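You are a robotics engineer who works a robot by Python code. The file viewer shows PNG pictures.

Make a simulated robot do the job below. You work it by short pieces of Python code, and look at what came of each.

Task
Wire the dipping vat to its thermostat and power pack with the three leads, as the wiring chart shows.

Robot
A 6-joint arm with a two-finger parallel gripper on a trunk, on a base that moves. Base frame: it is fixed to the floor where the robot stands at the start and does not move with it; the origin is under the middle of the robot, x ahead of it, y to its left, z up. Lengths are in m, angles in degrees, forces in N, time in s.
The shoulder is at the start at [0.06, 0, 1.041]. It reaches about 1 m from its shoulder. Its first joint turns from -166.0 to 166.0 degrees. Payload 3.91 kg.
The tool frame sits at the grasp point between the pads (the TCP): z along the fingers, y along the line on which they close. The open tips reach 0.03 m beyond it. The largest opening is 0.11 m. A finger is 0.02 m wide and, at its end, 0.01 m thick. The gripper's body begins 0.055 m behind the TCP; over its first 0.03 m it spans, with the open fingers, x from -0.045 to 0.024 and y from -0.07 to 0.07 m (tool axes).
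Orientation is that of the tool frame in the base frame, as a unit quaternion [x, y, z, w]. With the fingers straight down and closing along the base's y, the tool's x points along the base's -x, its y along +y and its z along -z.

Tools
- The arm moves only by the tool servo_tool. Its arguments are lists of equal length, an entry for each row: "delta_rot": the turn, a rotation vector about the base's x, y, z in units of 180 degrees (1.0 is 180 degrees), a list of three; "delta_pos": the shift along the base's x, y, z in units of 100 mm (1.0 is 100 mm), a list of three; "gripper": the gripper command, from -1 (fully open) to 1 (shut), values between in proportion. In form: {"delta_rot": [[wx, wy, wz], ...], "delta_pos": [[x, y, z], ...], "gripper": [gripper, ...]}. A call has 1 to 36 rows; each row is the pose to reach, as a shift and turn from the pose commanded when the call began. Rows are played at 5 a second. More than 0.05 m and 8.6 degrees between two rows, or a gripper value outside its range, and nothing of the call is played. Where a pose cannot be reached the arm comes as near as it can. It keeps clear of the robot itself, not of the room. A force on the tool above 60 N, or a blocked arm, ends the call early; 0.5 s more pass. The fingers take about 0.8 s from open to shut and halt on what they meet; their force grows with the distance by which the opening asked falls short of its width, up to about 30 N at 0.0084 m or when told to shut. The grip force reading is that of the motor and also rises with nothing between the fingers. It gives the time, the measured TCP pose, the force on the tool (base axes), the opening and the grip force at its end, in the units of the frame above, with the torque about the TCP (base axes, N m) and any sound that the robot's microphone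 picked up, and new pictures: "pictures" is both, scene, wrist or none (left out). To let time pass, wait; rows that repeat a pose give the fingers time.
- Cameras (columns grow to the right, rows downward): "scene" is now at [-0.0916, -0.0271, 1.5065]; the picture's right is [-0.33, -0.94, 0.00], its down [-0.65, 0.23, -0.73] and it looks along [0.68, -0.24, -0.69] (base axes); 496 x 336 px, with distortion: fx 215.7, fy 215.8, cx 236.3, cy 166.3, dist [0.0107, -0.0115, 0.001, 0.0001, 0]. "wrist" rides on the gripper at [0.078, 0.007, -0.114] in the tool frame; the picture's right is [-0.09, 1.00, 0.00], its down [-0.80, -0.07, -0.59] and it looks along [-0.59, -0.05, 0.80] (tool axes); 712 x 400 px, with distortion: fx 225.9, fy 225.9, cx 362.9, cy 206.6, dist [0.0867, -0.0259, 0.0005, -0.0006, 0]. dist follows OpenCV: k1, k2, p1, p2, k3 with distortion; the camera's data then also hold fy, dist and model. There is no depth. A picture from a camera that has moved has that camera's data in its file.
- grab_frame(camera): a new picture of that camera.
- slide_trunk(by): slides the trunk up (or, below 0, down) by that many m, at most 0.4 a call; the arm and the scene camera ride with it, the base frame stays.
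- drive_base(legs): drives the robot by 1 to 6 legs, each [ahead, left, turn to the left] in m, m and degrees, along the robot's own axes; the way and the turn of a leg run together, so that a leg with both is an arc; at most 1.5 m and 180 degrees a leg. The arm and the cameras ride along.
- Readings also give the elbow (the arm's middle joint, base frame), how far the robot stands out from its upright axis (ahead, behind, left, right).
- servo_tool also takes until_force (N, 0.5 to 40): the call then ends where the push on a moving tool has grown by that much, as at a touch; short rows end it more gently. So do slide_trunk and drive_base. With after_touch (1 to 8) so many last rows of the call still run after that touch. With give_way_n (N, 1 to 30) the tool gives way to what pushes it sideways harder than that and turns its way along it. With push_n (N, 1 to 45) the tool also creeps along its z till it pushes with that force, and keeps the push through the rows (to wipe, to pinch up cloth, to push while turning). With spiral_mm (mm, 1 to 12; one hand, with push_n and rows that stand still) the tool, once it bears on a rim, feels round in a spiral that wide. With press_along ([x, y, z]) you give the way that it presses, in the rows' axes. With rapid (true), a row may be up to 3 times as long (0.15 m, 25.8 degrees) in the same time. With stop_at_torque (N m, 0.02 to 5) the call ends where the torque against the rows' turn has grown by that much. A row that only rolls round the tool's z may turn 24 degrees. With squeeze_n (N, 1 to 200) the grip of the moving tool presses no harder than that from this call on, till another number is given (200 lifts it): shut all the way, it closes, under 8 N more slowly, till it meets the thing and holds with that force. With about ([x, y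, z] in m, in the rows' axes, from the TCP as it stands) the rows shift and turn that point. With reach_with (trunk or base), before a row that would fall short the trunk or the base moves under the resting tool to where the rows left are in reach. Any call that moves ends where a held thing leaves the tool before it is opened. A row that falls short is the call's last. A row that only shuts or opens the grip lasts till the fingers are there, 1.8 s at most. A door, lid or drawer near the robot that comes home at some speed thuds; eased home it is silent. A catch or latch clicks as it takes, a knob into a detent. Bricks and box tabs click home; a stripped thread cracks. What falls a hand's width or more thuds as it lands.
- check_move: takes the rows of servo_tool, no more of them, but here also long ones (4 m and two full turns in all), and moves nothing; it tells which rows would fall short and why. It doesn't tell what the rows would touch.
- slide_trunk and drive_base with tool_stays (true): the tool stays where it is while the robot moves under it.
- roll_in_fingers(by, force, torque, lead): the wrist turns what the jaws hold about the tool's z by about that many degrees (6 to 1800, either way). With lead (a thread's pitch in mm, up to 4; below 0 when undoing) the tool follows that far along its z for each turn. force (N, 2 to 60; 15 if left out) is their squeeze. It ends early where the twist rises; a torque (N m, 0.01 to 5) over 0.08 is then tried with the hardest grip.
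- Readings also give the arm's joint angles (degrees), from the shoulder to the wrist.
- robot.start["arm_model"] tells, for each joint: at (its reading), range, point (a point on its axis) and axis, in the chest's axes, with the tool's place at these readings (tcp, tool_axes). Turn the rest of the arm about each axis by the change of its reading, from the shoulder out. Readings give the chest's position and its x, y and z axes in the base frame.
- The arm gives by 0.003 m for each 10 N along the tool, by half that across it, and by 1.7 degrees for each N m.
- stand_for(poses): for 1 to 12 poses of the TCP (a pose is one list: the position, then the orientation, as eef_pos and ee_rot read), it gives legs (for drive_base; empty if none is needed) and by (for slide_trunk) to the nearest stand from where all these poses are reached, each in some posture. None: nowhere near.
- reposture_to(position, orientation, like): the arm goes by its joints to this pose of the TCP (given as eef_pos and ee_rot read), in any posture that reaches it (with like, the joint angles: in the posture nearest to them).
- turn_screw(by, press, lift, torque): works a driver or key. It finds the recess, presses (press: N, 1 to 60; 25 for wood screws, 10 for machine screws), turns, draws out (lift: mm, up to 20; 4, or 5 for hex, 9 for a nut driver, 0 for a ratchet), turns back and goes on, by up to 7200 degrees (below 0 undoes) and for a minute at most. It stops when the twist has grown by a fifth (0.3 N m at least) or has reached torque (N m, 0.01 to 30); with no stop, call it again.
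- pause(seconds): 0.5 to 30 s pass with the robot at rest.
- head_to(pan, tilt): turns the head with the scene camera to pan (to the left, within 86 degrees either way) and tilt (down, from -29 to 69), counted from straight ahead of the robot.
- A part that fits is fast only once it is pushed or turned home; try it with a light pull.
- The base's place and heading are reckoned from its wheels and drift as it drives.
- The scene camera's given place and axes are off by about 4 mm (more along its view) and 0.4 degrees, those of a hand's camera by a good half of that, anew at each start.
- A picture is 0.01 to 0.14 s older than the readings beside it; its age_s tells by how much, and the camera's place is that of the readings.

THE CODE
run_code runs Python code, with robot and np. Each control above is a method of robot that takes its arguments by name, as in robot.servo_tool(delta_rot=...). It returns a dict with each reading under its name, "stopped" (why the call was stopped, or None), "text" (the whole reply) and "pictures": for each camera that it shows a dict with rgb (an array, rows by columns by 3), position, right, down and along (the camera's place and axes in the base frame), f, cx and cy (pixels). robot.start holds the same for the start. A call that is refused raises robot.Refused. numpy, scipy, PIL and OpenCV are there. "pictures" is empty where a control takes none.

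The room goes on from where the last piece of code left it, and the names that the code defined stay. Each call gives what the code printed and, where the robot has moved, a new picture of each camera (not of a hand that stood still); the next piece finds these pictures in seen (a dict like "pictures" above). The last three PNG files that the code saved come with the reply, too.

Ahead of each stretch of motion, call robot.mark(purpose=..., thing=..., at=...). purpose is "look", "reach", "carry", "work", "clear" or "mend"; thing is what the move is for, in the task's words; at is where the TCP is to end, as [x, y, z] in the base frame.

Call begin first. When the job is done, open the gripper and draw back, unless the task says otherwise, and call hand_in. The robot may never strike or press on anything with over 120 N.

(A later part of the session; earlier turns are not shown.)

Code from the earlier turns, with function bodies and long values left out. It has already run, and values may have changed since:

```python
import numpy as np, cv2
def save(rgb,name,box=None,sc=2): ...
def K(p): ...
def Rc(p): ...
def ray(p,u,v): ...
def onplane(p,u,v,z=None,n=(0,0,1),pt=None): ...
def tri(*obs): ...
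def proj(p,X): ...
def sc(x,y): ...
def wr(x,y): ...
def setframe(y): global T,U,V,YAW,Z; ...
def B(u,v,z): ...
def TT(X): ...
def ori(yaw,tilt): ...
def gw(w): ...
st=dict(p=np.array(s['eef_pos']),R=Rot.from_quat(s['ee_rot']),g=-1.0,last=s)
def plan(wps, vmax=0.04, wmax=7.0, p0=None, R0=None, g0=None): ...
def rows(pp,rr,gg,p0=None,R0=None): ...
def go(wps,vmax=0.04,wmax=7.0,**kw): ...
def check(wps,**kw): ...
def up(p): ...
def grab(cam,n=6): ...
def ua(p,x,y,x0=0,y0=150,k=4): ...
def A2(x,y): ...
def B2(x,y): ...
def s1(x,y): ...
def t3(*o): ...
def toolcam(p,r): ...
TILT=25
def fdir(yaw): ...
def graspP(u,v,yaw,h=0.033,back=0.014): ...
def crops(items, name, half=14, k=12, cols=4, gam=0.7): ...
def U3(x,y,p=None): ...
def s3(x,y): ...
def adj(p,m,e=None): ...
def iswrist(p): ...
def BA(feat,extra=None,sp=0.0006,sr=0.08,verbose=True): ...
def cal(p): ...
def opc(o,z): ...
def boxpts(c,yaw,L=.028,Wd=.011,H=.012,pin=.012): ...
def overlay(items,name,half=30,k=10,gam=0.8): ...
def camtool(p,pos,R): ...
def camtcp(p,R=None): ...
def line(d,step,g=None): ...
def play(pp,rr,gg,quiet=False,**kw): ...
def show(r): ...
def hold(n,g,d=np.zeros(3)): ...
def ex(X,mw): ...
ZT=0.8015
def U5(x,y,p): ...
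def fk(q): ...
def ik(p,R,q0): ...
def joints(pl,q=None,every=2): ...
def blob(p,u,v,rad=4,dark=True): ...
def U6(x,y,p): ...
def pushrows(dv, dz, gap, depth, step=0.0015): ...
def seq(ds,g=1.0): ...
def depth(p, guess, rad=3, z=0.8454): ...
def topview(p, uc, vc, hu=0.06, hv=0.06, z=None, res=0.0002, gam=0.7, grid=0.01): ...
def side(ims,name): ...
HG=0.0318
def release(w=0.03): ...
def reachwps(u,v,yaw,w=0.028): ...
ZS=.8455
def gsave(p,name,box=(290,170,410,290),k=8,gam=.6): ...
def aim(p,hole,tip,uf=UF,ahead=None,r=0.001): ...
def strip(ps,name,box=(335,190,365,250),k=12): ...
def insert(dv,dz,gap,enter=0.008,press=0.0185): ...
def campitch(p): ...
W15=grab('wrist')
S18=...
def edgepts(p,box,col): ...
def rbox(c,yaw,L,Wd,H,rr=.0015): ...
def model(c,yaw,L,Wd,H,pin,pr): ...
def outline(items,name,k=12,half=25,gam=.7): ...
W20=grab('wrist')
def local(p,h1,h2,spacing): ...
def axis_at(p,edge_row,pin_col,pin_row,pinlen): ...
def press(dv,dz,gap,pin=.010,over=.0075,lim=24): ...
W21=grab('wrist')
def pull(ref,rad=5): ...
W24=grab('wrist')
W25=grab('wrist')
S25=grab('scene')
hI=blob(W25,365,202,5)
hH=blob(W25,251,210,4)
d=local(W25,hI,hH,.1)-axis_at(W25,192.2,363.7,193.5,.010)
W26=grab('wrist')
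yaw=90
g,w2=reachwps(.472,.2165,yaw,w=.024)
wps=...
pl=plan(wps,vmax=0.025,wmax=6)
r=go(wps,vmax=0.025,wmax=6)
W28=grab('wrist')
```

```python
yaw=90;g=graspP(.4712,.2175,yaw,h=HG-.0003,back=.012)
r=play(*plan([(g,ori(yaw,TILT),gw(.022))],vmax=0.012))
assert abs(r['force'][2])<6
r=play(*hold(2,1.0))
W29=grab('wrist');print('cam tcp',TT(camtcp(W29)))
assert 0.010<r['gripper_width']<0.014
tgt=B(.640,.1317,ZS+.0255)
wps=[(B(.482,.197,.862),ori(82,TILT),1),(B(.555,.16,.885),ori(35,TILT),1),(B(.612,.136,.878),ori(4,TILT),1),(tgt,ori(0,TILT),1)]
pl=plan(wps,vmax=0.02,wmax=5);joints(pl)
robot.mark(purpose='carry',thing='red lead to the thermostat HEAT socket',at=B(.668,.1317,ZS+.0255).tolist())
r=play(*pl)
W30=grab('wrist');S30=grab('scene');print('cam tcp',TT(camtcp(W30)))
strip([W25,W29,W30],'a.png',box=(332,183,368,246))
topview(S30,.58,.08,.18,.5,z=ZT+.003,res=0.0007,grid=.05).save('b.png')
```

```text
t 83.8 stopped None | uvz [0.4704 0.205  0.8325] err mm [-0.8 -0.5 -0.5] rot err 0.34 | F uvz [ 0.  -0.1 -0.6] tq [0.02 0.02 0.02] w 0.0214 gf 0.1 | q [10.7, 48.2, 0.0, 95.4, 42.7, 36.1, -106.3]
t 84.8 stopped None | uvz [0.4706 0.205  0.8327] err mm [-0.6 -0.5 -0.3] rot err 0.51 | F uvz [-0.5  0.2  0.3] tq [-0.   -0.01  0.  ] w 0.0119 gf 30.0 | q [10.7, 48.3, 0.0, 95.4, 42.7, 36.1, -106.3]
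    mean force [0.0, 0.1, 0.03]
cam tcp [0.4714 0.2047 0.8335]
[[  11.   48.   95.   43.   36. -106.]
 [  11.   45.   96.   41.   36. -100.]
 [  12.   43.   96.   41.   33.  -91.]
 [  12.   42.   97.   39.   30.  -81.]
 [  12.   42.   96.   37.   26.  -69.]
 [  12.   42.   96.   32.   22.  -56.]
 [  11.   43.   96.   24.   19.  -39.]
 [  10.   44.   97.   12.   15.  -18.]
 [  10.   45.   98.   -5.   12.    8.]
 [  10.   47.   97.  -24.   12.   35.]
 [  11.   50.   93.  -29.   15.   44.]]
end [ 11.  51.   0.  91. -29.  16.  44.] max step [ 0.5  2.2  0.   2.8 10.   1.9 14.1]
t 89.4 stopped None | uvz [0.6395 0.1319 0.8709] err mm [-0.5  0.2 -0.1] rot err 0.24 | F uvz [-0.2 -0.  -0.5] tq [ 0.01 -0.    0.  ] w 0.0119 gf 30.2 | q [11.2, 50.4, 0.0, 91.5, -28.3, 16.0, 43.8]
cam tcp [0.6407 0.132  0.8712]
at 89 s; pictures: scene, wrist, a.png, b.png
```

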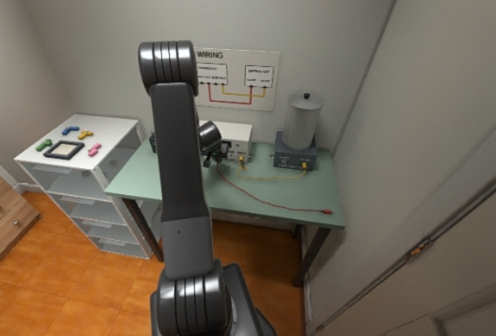

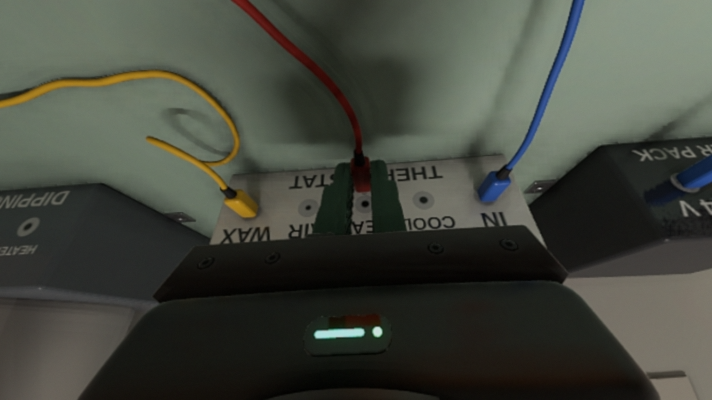

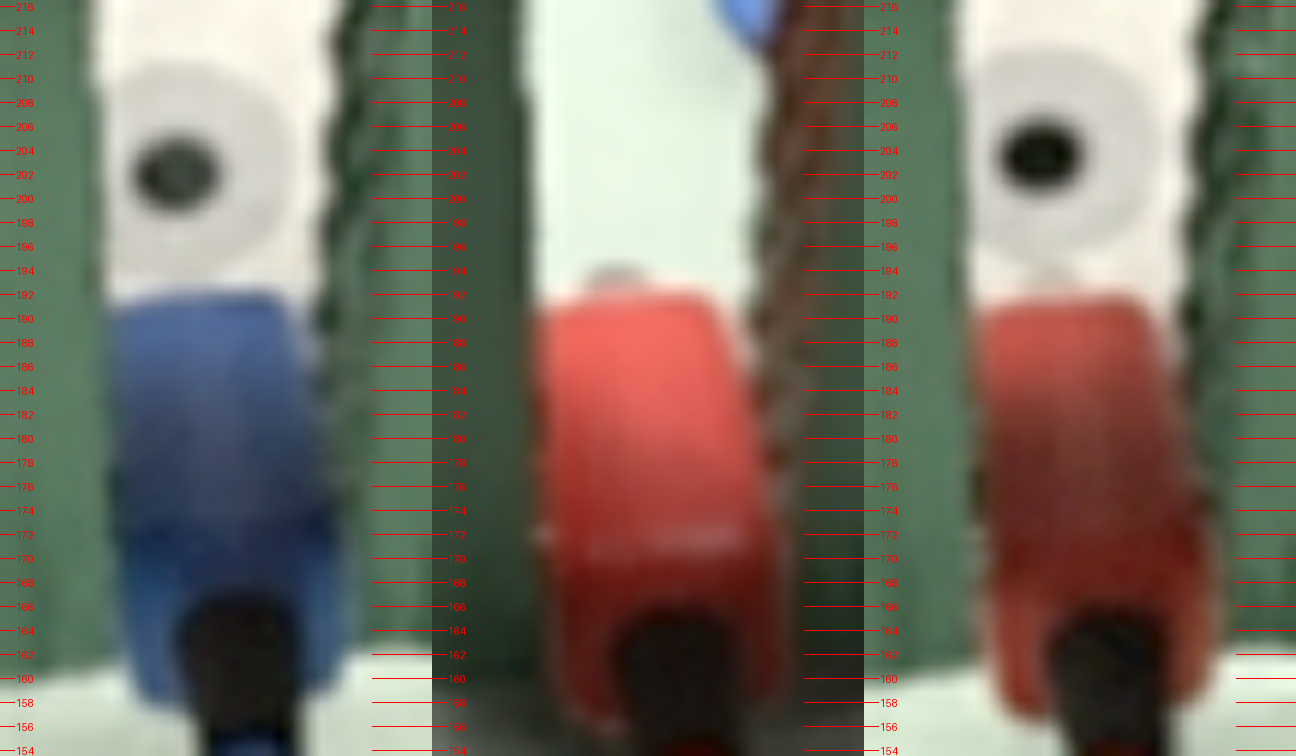

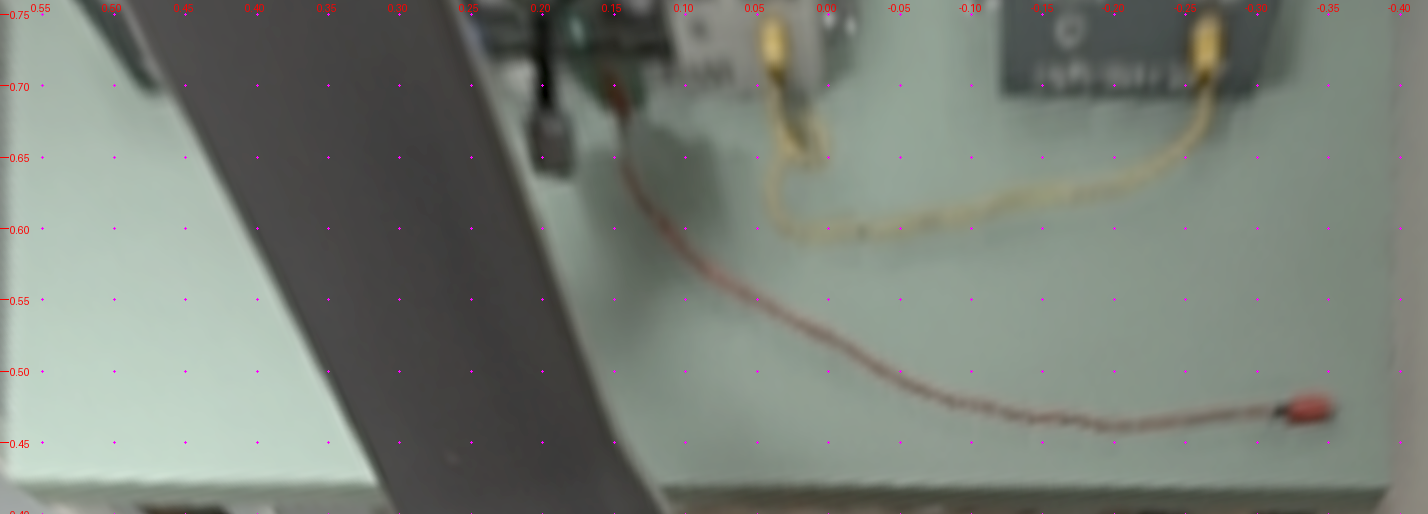

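```python
hH=blob(W30,365,203.5,5);hC=blob(W30,423,199,5);print(hH[1:],hC[1:])
P=axis_at(W30,191.7,364.2,193.3,.010)
d1=local(W30,hH,hC,.05)-P;d2=TT(onplane(cal(W30),*hH[1:],n=U,pt=B(.6947,0,0)))-P;print(d1*1e3,d2*1e3);d=(d1+d2)/2
assert abs(d[1])<.003 and abs(d[2])<.003 and .014<d[0]<.022
def pull(ref,rad=5):
    Wa=grab('wrist',3);h0=blob(Wa,*ref,rad)
    f=-TT(st['last']['mean force'])[0];d=(f+5.0)/2.55*1e-3
    r=play(*seq([-U*d*k for k in(.5,.9,1,1,1)]))
    Wb=grab('wrist',3);h1=blob(Wb,*h0[1:],rad);print('pull N',TT(r['mean force']).round(1),'ref',np.round(h1[1:],1),'moved px',np.subtract(h1[1:],h0[1:]).round(2));return Wb
robot.mark(purpose='work',thing='red plug into the thermostat HEAT socket',at=B(.668,.1317+d[1],ZS+.0255+d[2]).tolist())
r,u0=press(d[1],d[2],d[0],over=.008)
W31=grab('wrist');print('cam tcp',TT(camtcp(W31)));strip([W30,W31,W26],'a.png',box=(332,183,368,246))
if 'snap' in r['text']: W32=pull((430,181))
S32=grab('scene',10)
side([topview(S32,.472,-.33,.06,.08,z=ZT+.007,res=.00025),topview(S18,.472,-.33,.06,.08,z=ZT+.007,res=.00025)],'b.png')
```

```text
(np.float64(364.73200012788544), np.float64(203.4398299123985)) (np.float64(423.03483287739914), np.float64(199.45878527344988))
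[18.3115 -0.8366  0.0731] [17.9908 -0.8208  0.2542]
t 92.9 stopped None | uvz [0.6692 0.1321 0.8702] err mm [-5.8  1.2 -1. ] rot err 1.12 | F uvz [-19.2   1.1   3.5] tq [ 0.01  0.43 -0.03] w 0.0119 gf 29.5 | q [11.9, 53.1, 0.0, 83.6, -19.4, 21.5, 33.9]
    mean force [-15.88, 10.47, 2.23]
    heard snap
depth mm 11.016371431742833 cmd 16.800000000000146
cam tcp [0.6702 0.1315 0.8738]
t 94.0 stopped None | uvz [0.6675 0.1324 0.8712] err mm [1.9 1.6 0. ] rot err 0.45 | F uvz [3.5 2.6 1.4] tq [ 0.03 -0.07  0.06] w 0.0119 gf 30.5 | q [11.9, 52.6, 0.0, 85.6, -22.6, 18.8, 37.1]
    mean force [3.74, 0.06, 1.01]
pull N [3.2 1.9 1. ] ref [430.3 181.3] moved px [-0.01  0.16]
at 94 s; pictures: scene, wrist, a.png, b.png
```

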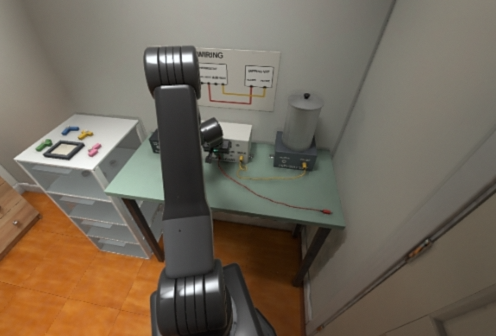

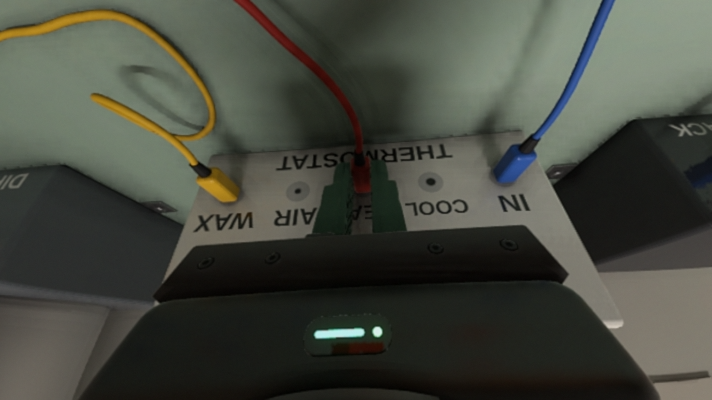

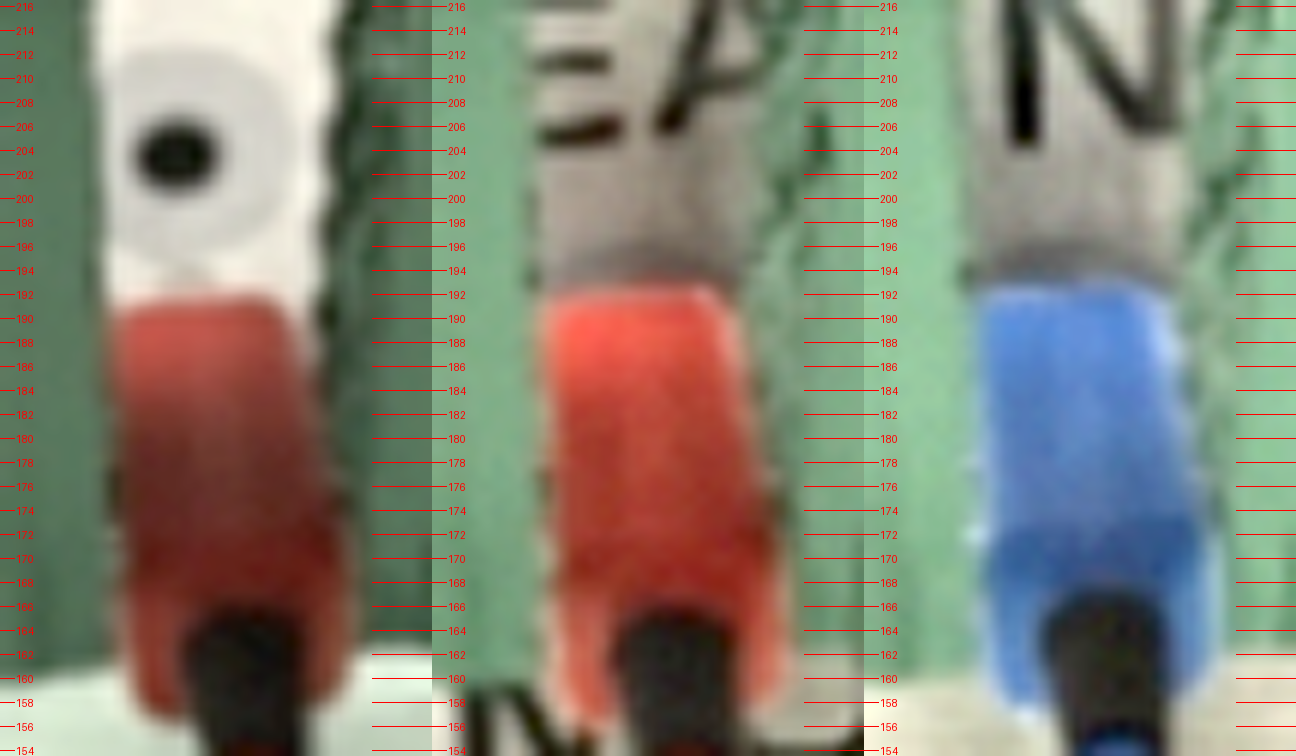

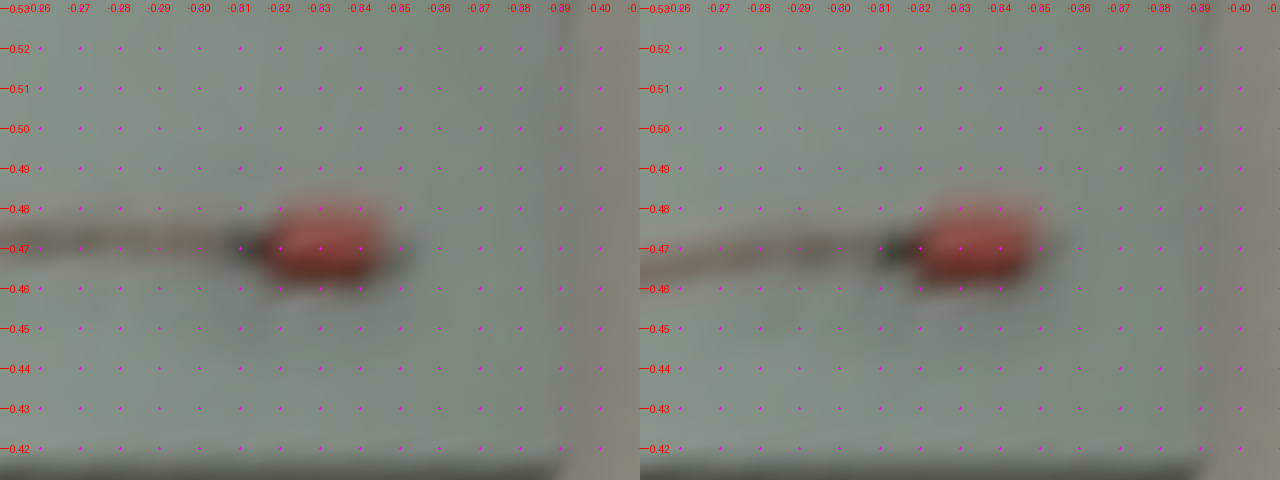

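```python
yaw=-91;g,w2=reachwps(.473,-.329,yaw,w=.026)
wps=[(B(.652,.131,.90),ori(0,TILT),gw(.03)),(B(.59,.02,.92),ori(-30,TILT),gw(.03)),(B(.492,-.24,.89),ori(-82,TILT),gw(.028)),(g+Z*.022,ori(yaw,TILT),gw(.026))]
pl=plan(wps,vmax=0.03,wmax=6);q=joints(pl);check(wps,vmax=0.03,wmax=6)
assert np.abs(q[6])<165
robot.mark(purpose='clear',thing='red plug in the HEAT socket',at=B(.652,.131,.90).tolist())
release()
robot.mark(purpose='reach',thing='red lead, other plug',at=g.tolist())
r=go(wps,vmax=0.03,wmax=6)
W33=grab('wrist');print('cam tcp',TT(camtcp(W33)))
outline([(W33,model(B(.473,-.329,ZT+.006),yaw,.026,.012,.012,.01,.0027),35)],'a.png',k=14)
```

```text
[[ 12.  53.  86. -23.  19.  37.]
 [ 11.  48.  88. -22.  21.  37.]
 [ 13.  45.  94. -33.  22.  57.]
 [ 17.  43.  99. -40.  22.  71.]
 [ 21.  41. 103. -45.  24.  82.]
 [ 26.  41. 105. -49.  25.  91.]
 [ 32.  41. 106. -51.  26.  98.]
 [ 38.  42. 106. -51.  27. 102.]
 [ 44.  44. 104. -50.  29. 105.]
 [ 50.  47. 101. -49.  30. 107.]
 [ 55.  51.  98. -50.  30. 108.]]
end [ 56.  52.   0.  97. -50.  30. 108.] max step [ 3.1  2.6  0.   3.   6.1  1.2 10.7]
21 rows
every row is in reach
t 94.9 stopped None | uvz [0.6672 0.1318 0.8699] err mm [-0.4  0.9 -1.3] rot err 0.39 | F uvz [ 0.2  0.7 -0.1] tq [0.   0.04 0.  ] w 0.0299 gf 0.0 | q [12.0, 52.6, 0.0, 85.6, -22.5, 18.8, 36.9]
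    mean force [0.96, -0.02, 0.17]
t 99.6 stopped None | uvz [ 0.4749 -0.3181  0.8555] err mm [ 1.7 -1.1  0.2] rot err 0.32 | F uvz [-0.2 -0.7  0. ] tq [ 0.   -0.01  0.04] w 0.0258 gf 0.1 | q [56.1, 51.4, 0.0, 96.6, -49.2, 29.9, 107.1]
cam tcp [ 0.4746 -0.3204  0.8567]
at 100 s; pictures: scene, wrist, a.png
```

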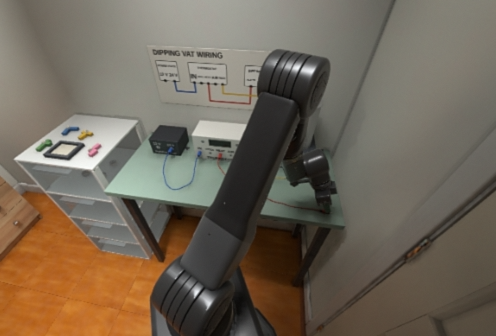

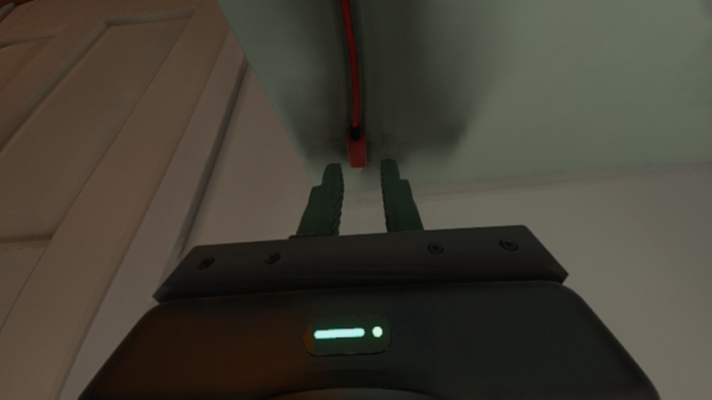

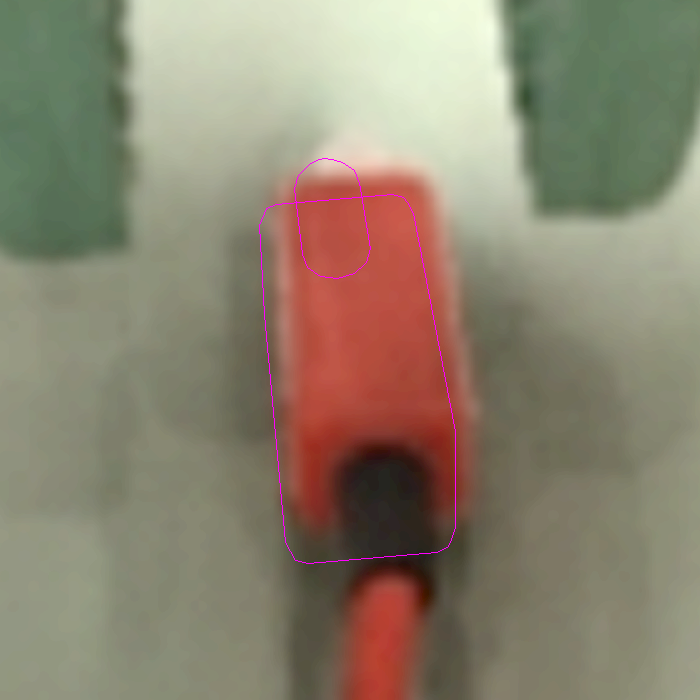

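```python
yaw=-91;g=graspP(.471,-.3293,yaw,h=HG-.0003,back=.012)
r=play(*plan([(g,ori(yaw,TILT),gw(.022))],vmax=0.012))
assert abs(r['force'][2])<6
r=play(*hold(2,1.0))
W34=grab('wrist');print('cam tcp',TT(camtcp(W34)))
assert 0.010<r['gripper_width']<0.014
tgt=B(.639,-.1636,ZS+.0255)
wps=[(B(.485,-.312,.862),ori(-86,TILT),1),(B(.565,-.262,.888),ori(-45,TILT),1),(B(.612,-.18,.882),ori(-6,TILT),1),(tgt,ori(0,TILT),1)]
pl=plan(wps,vmax=0.02,wmax=4.5);joints(pl)
robot.mark(purpose='carry',thing='red lead to the vat HEATER socket',at=B(.667,-.1636,ZS+.0255).tolist())
r=play(*pl)
W35=grab('wrist');S35=grab('scene');print('cam tcp',TT(camtcp(W35)))
strip([W30,W34,W35],'a.png',box=(332,183,368,246))
```

```text
t 100.9 stopped None | uvz [ 0.473  -0.3178  0.8325] err mm [ 1.8 -0.5 -0.5] rot err 0.21 | F uvz [-0.1  0.3  0.4] tq [0.01 0.   0.02] w 0.022 gf 0.0 | q [56.5, 54.0, 0.0, 97.6, -55.0, 27.8, 113.1]
t 101.8 stopped None | uvz [ 0.4715 -0.3184  0.8324] err mm [ 0.3 -1.1 -0.6] rot err 0.2 | F uvz [ 0.2 -0.3 -0.2] tq [0.02 0.   0.02] w 0.0119 gf 30.4 | q [56.7, 54.0, 0.0, 97.7, -55.2, 27.4, 113.2]
    mean force [0.21, 0.07, 0.04]
cam tcp [ 0.4722 -0.3184  0.8328]
[[ 57.  54.  98. -55.  27. 113.]
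 [ 56.  52.  97. -51.  28. 106.]
 [ 55.  50.  97. -50.  27.  98.]
 [ 54.  49.  97. -49.  24.  90.]
 [ 53.  49.  96. -46.  22.  80.]
 [ 51.  48.  95. -41.  20.  69.]
 [ 50.  49.  93. -34.  19.  55.]
 [ 49.  49.  91. -25.  18.  40.]
 [ 48.  48.  90. -15.  17.  24.]
 [ 47.  48.  89.  -4.  18.   7.]
 [ 46.  48.  87.   5.  20.  -9.]
 [ 45.  50.  83.  12.  23. -22.]
 [ 44.  52.  80.  15.  25. -27.]]
end [ 44.  52.   0.  80.  15.  25. -27.] max step [0.7 1.7 0.  2.2 5.3 1.6 8.4]
t 107.1 stopped None | uvz [ 0.6421 -0.1638  0.8702] err mm [ 3.1 -0.2 -0.8] rot err 0.36 | F uvz [-0.4  0.3 -1. ] tq [0.01 0.02 0.01] w 0.0119 gf 29.6 | q [43.7, 52.1, 0.0, 79.4, 15.2, 24.9, -26.9]
cam tcp [ 0.6419 -0.165   0.8704]
at 107 s; pictures: scene, wrist, a.png
```

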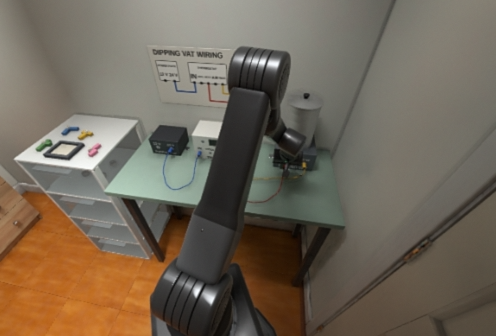

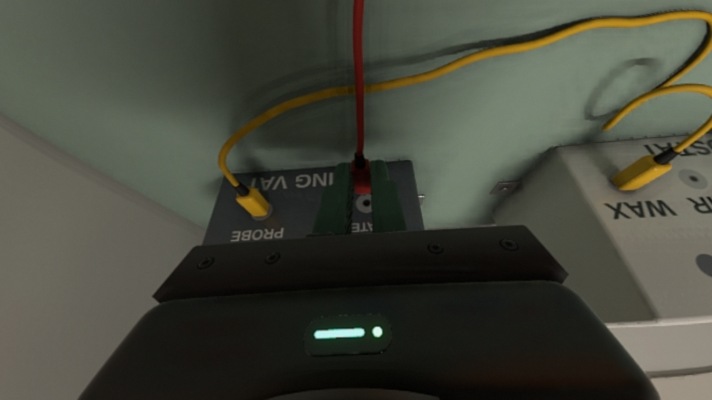

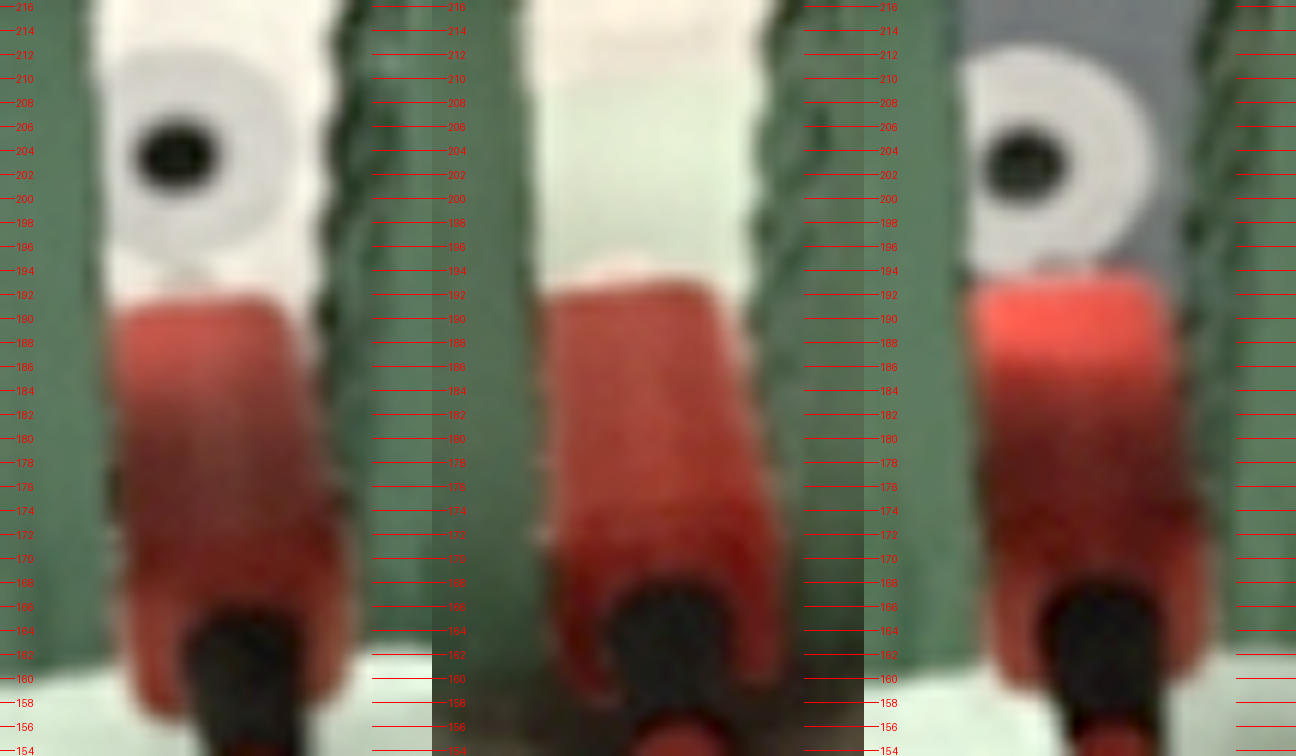

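```python
hH=blob(W35,366,203,5);hA=blob(W35,693,179,5);print(hH[1:],hA[1:])
P=axis_at(W35,193.3,363.8,194.5,.010)
d1=local(W35,hH,hA,.2452)-P;d2=TT(onplane(cal(W35),*hH[1:],n=U,pt=B(.6942,0,0)))-P;print(d1*1e3,d2*1e3);d=(d1+d2)/2;d[2]+=.0003
assert abs(d[1])<.003 and abs(d[2])<.003 and .013<d[0]<.022
robot.mark(purpose='work',thing='red plug into the vat HEATER socket',at=B(.667,-.1636+d[1],ZS+.0255+d[2]).tolist())
r,u0=press(d[1],d[2],d[0],over=.009)
W36=grab('wrist');print('cam tcp',TT(camtcp(W36)));strip([W35,W36,W15],'a.png',box=(332,183,368,246))
if 'snap' in r['text'] and not r['stopped']:
    f=-TT(r['mean force'])[0];dd=(f+5.0)/2.2*1e-3
    r=play(*seq([-U*dd*k for k in(.5,.9,1,1,1)]));W37=grab('wrist');print('pull',TT(r['mean force']));strip([W35,W36,W37],'a.png',box=(332,183,368,246))
```

```text
(np.float64(366.1707672581679), np.float64(202.6845629059767)) (np.float64(693.1663242419069), np.float64(178.2857294236079))
[14.5982  0.9757  0.2398] [16.3204  0.9129 -0.7315]
t 110.8 stopped None | uvz [ 0.6656 -0.1638  0.8705] err mm [-7.5 -1.1 -0.6] rot err 0.96 | F uvz [-21.3  -0.2   2.1] tq [-0.04  0.29  0.  ] w 0.0119 gf 30.1 | q [42.7, 54.3, 0.0, 74.5, 11.8, 28.4, -22.7]
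    mean force [-19.24, 9.86, 2.0]
    heard snap
depth mm 11.123037139582737 cmd 18.59999999999995
cam tcp [ 0.6682 -0.1635  0.8726]
t 111.9 stopped None | uvz [ 0.6653 -0.1627  0.8697] err mm [ 4.3 -0.  -1.4] rot err 0.31 | F uvz [ 4.8  0.9 -0.3] tq [-0.02 -0.11  0.01] w 0.0119 gf 30.2 | q [42.9, 53.7, 0.0, 75.9, 13.2, 26.2, -24.3]
    mean force [3.88, -1.99, -0.33]
pull [ 4.3576  0.1596 -0.33  ]
at 112 s; pictures: scene, wrist, a.png
```

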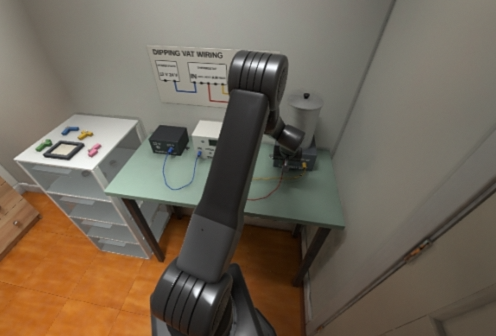

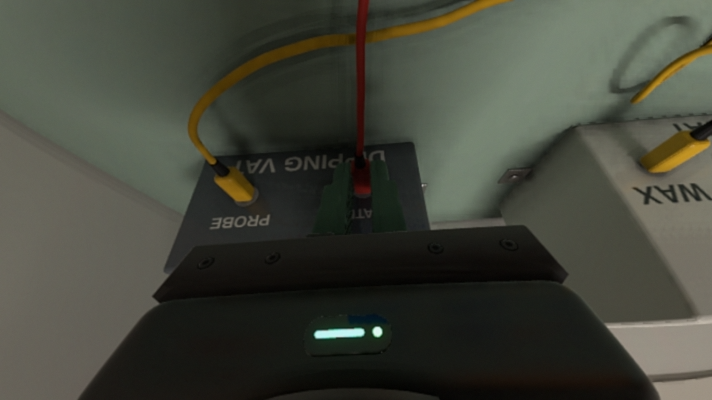

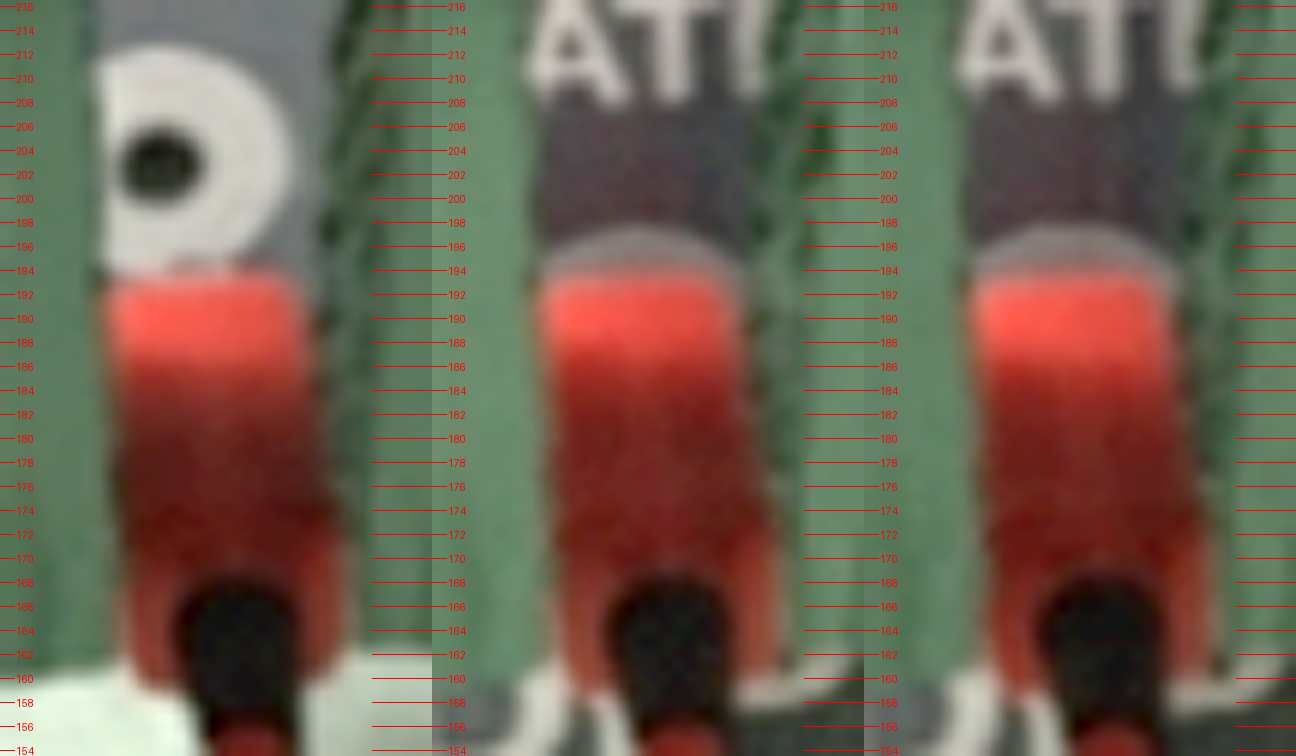

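```python
tgt=B(.52,-.02,1.0)
robot.mark(purpose='clear',thing='red plug in the HEATER socket, and the wired bench',at=tgt.tolist())
release()
wps=[(B(.648,-.163,.90),ori(0,TILT),gw(.03)),(B(.59,-.12,.96),ori(0,TILT+1),gw(.07)),(tgt,ori(0,28),-1)]
pl=plan(wps,vmax=0.028);joints(pl)
r=play(*pl)
W38=grab('wrist');S38=grab('scene')
gsave(W38,'a.png',(60,160,360,330),5,.7);gsave(W38,'b.png',(340,150,640,320),5,.7)
save(S38['rgb'],'c.png',(135,35,350,230),6)
```

```text
t 112.8 stopped None | uvz [ 0.6656 -0.1622  0.8695] err mm [ 2.7  0.4 -1.6] rot err 0.18 | F uvz [-0.6  0.2  0.2] tq [-0.01  0.   -0.03] w 0.0298 gf 0.0 | q [42.8, 53.9, 0.0, 75.7, 12.5, 26.7, -23.6]
    mean force [-0.11, -0.17, 0.55]
[[ 43.  54.  76.  12.  27. -24.]
 [ 43.  50.  78.  13.  28. -24.]
 [ 43.  44.  84.  12.  28. -23.]
 [ 40.  37.  91.  10.  27. -19.]
 [ 36.  32.  97.   7.  25. -13.]
 [ 31.  27. 103.   2.  22.  -3.]
 [ 27.  24. 108.  -3.  20.   5.]]
end [ 27.  24.   0. 108.  -3.  20.   5.] max step [2.8 3.4 0.  3.6 3.3 1.3 5.3]
t 115.7 stopped None | uvz [ 0.5216 -0.0208  0.9991] err mm [ 1.6 -0.8 -0.9] rot err 0.54 | F uvz [-0.5  0.9  0.3] tq [0.01 0.03 0.  ] w 0.1101 gf 0.1 | q [27.0, 24.2, 0.0, 107.1, -2.1, 20.8, 3.8]
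at 116 s; pictures: scene, wrist, a.png, b.png, c.png
```

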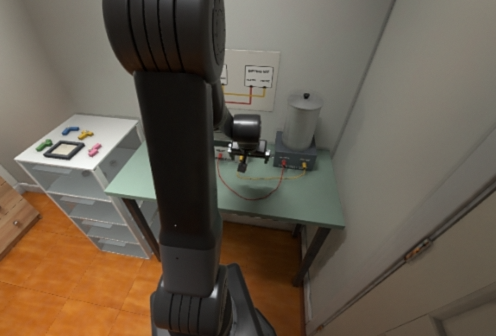

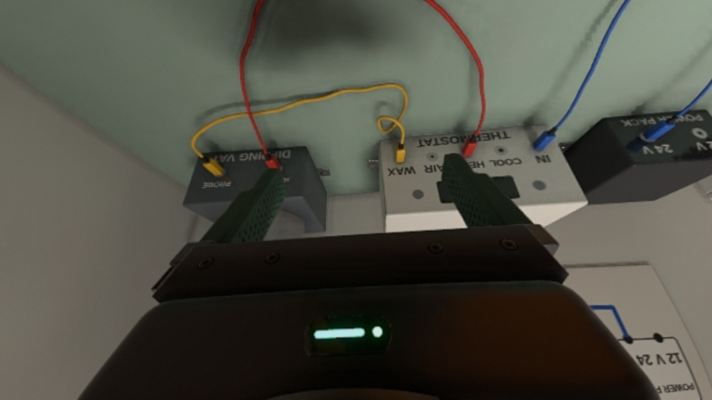

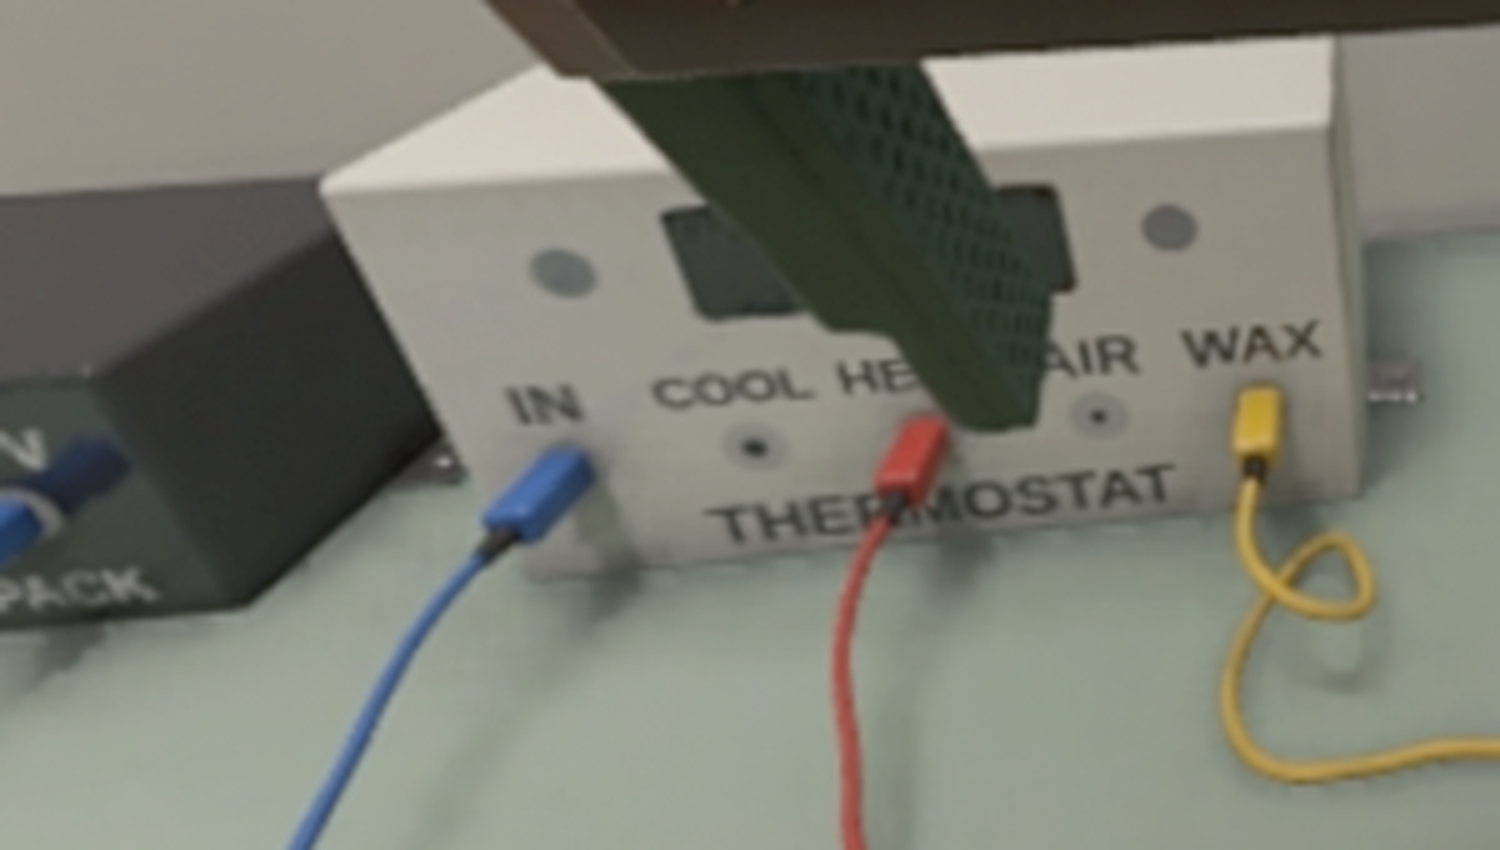

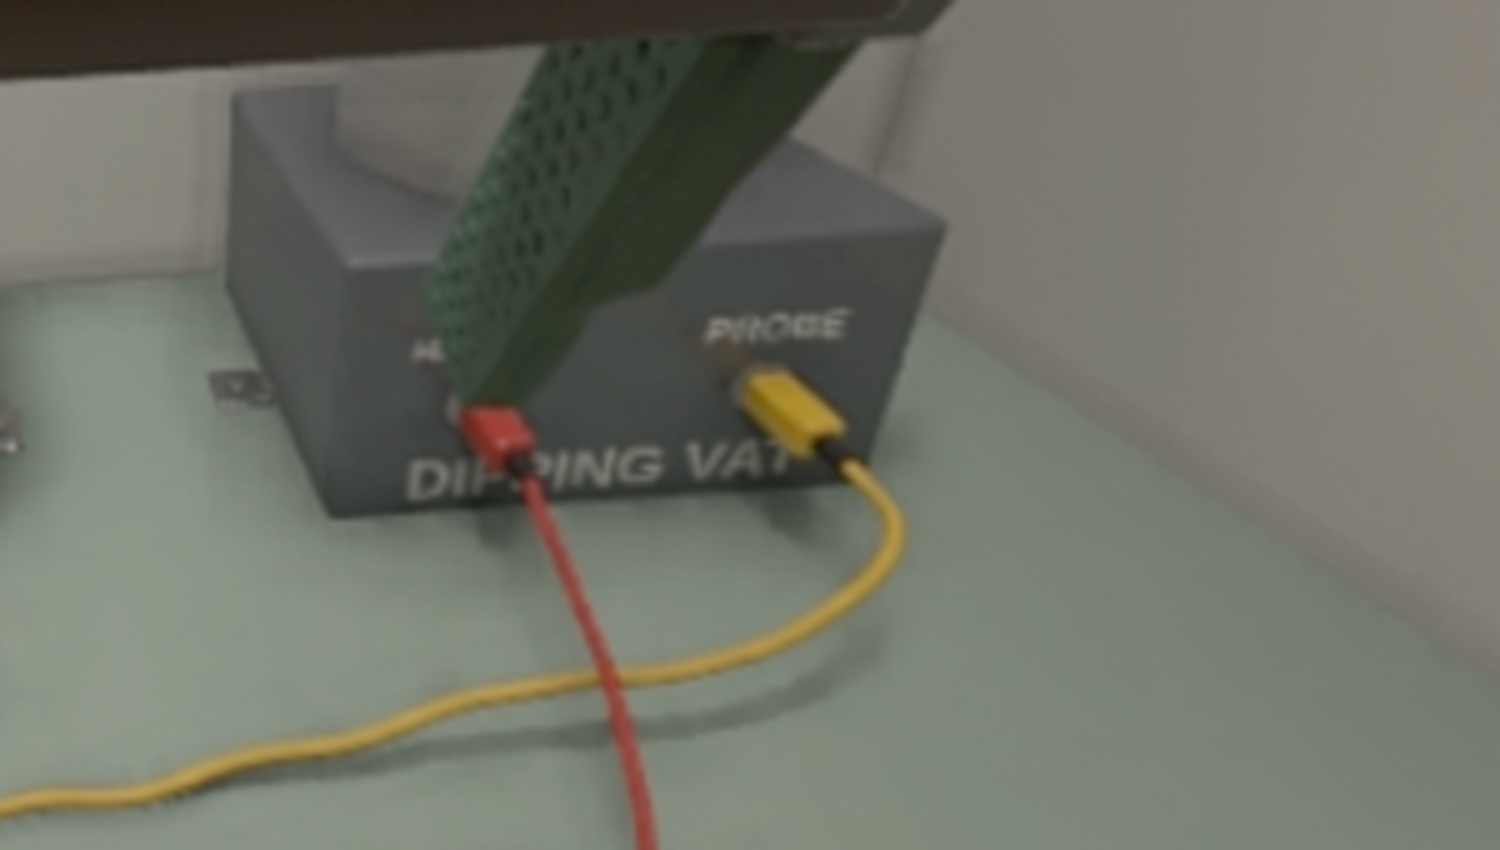

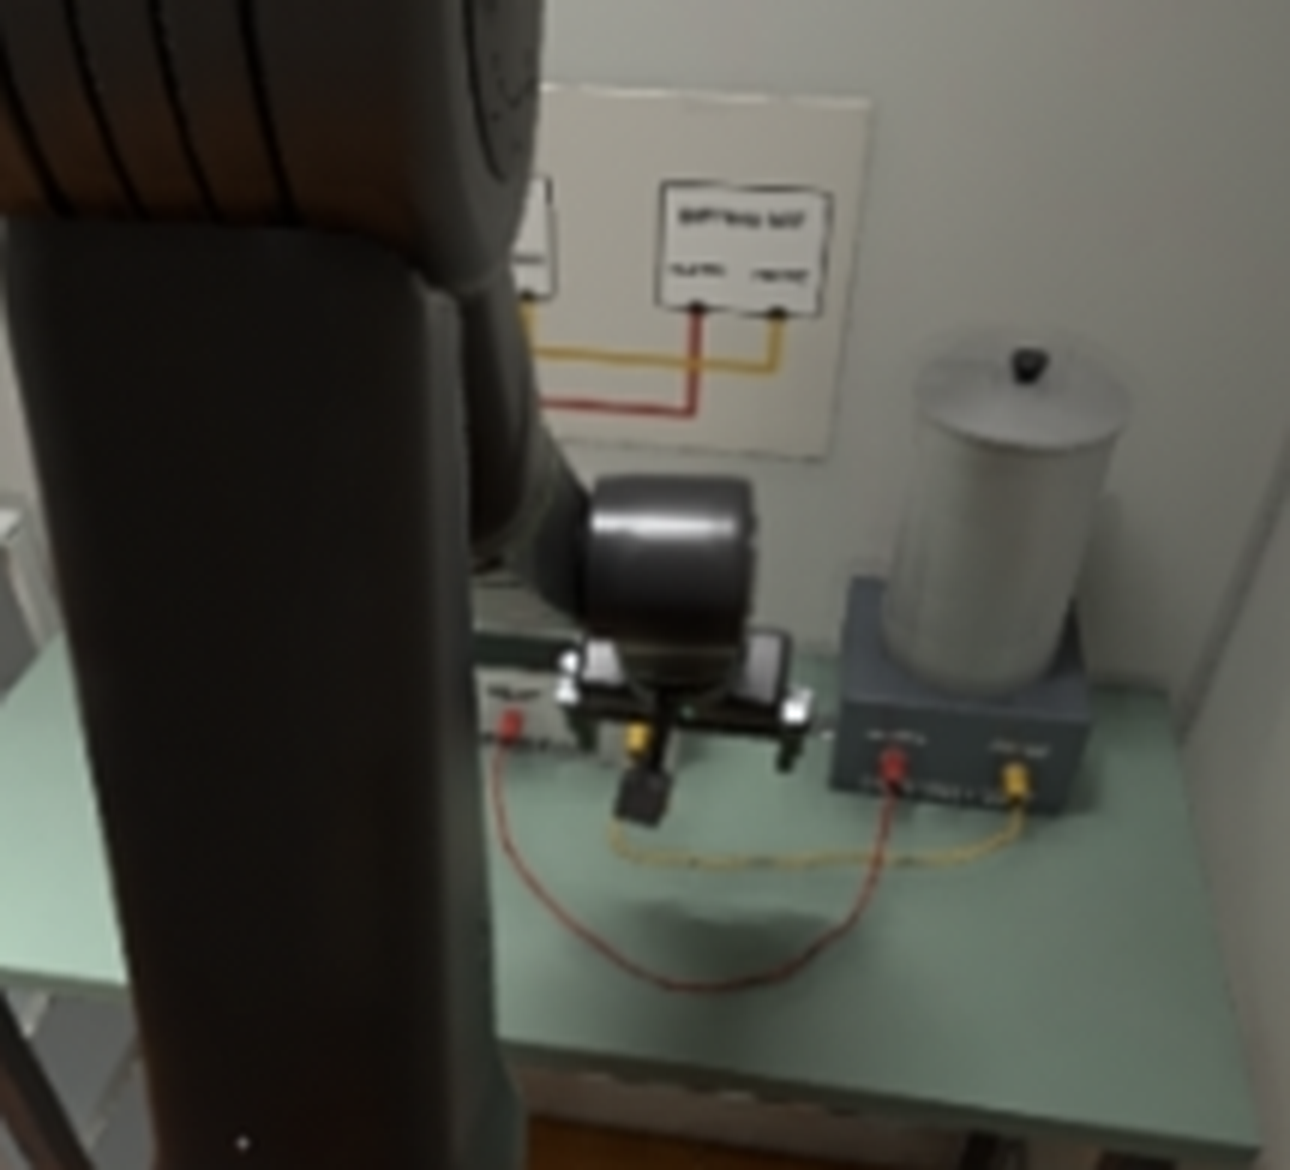

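```python
def seated(v): return [rbox(B(.6945-.013,v,.8455),0,.026,.012,.012)]
vs=dict(PROBE=-.2537,HEATER=-.1636,WAX=.0315,HEAT=.1317,IN=.2319,V24=.376)
outline([(W38,seated(vs[k]),22) for k in('V24','IN','HEAT')],'a.png',k=9)
outline([(W38,seated(vs[k]),22) for k in('WAX','HEATER','PROBE')],'b.png',k=9)
outline([(W37,seated(vs['PROBE']),40),(W37,seated(vs['WAX']),45),(W28,seated(vs['IN']),40)],'c.png',k=9)
```

```text
at 116 s; pictures: a.png, b.png, c.png
```

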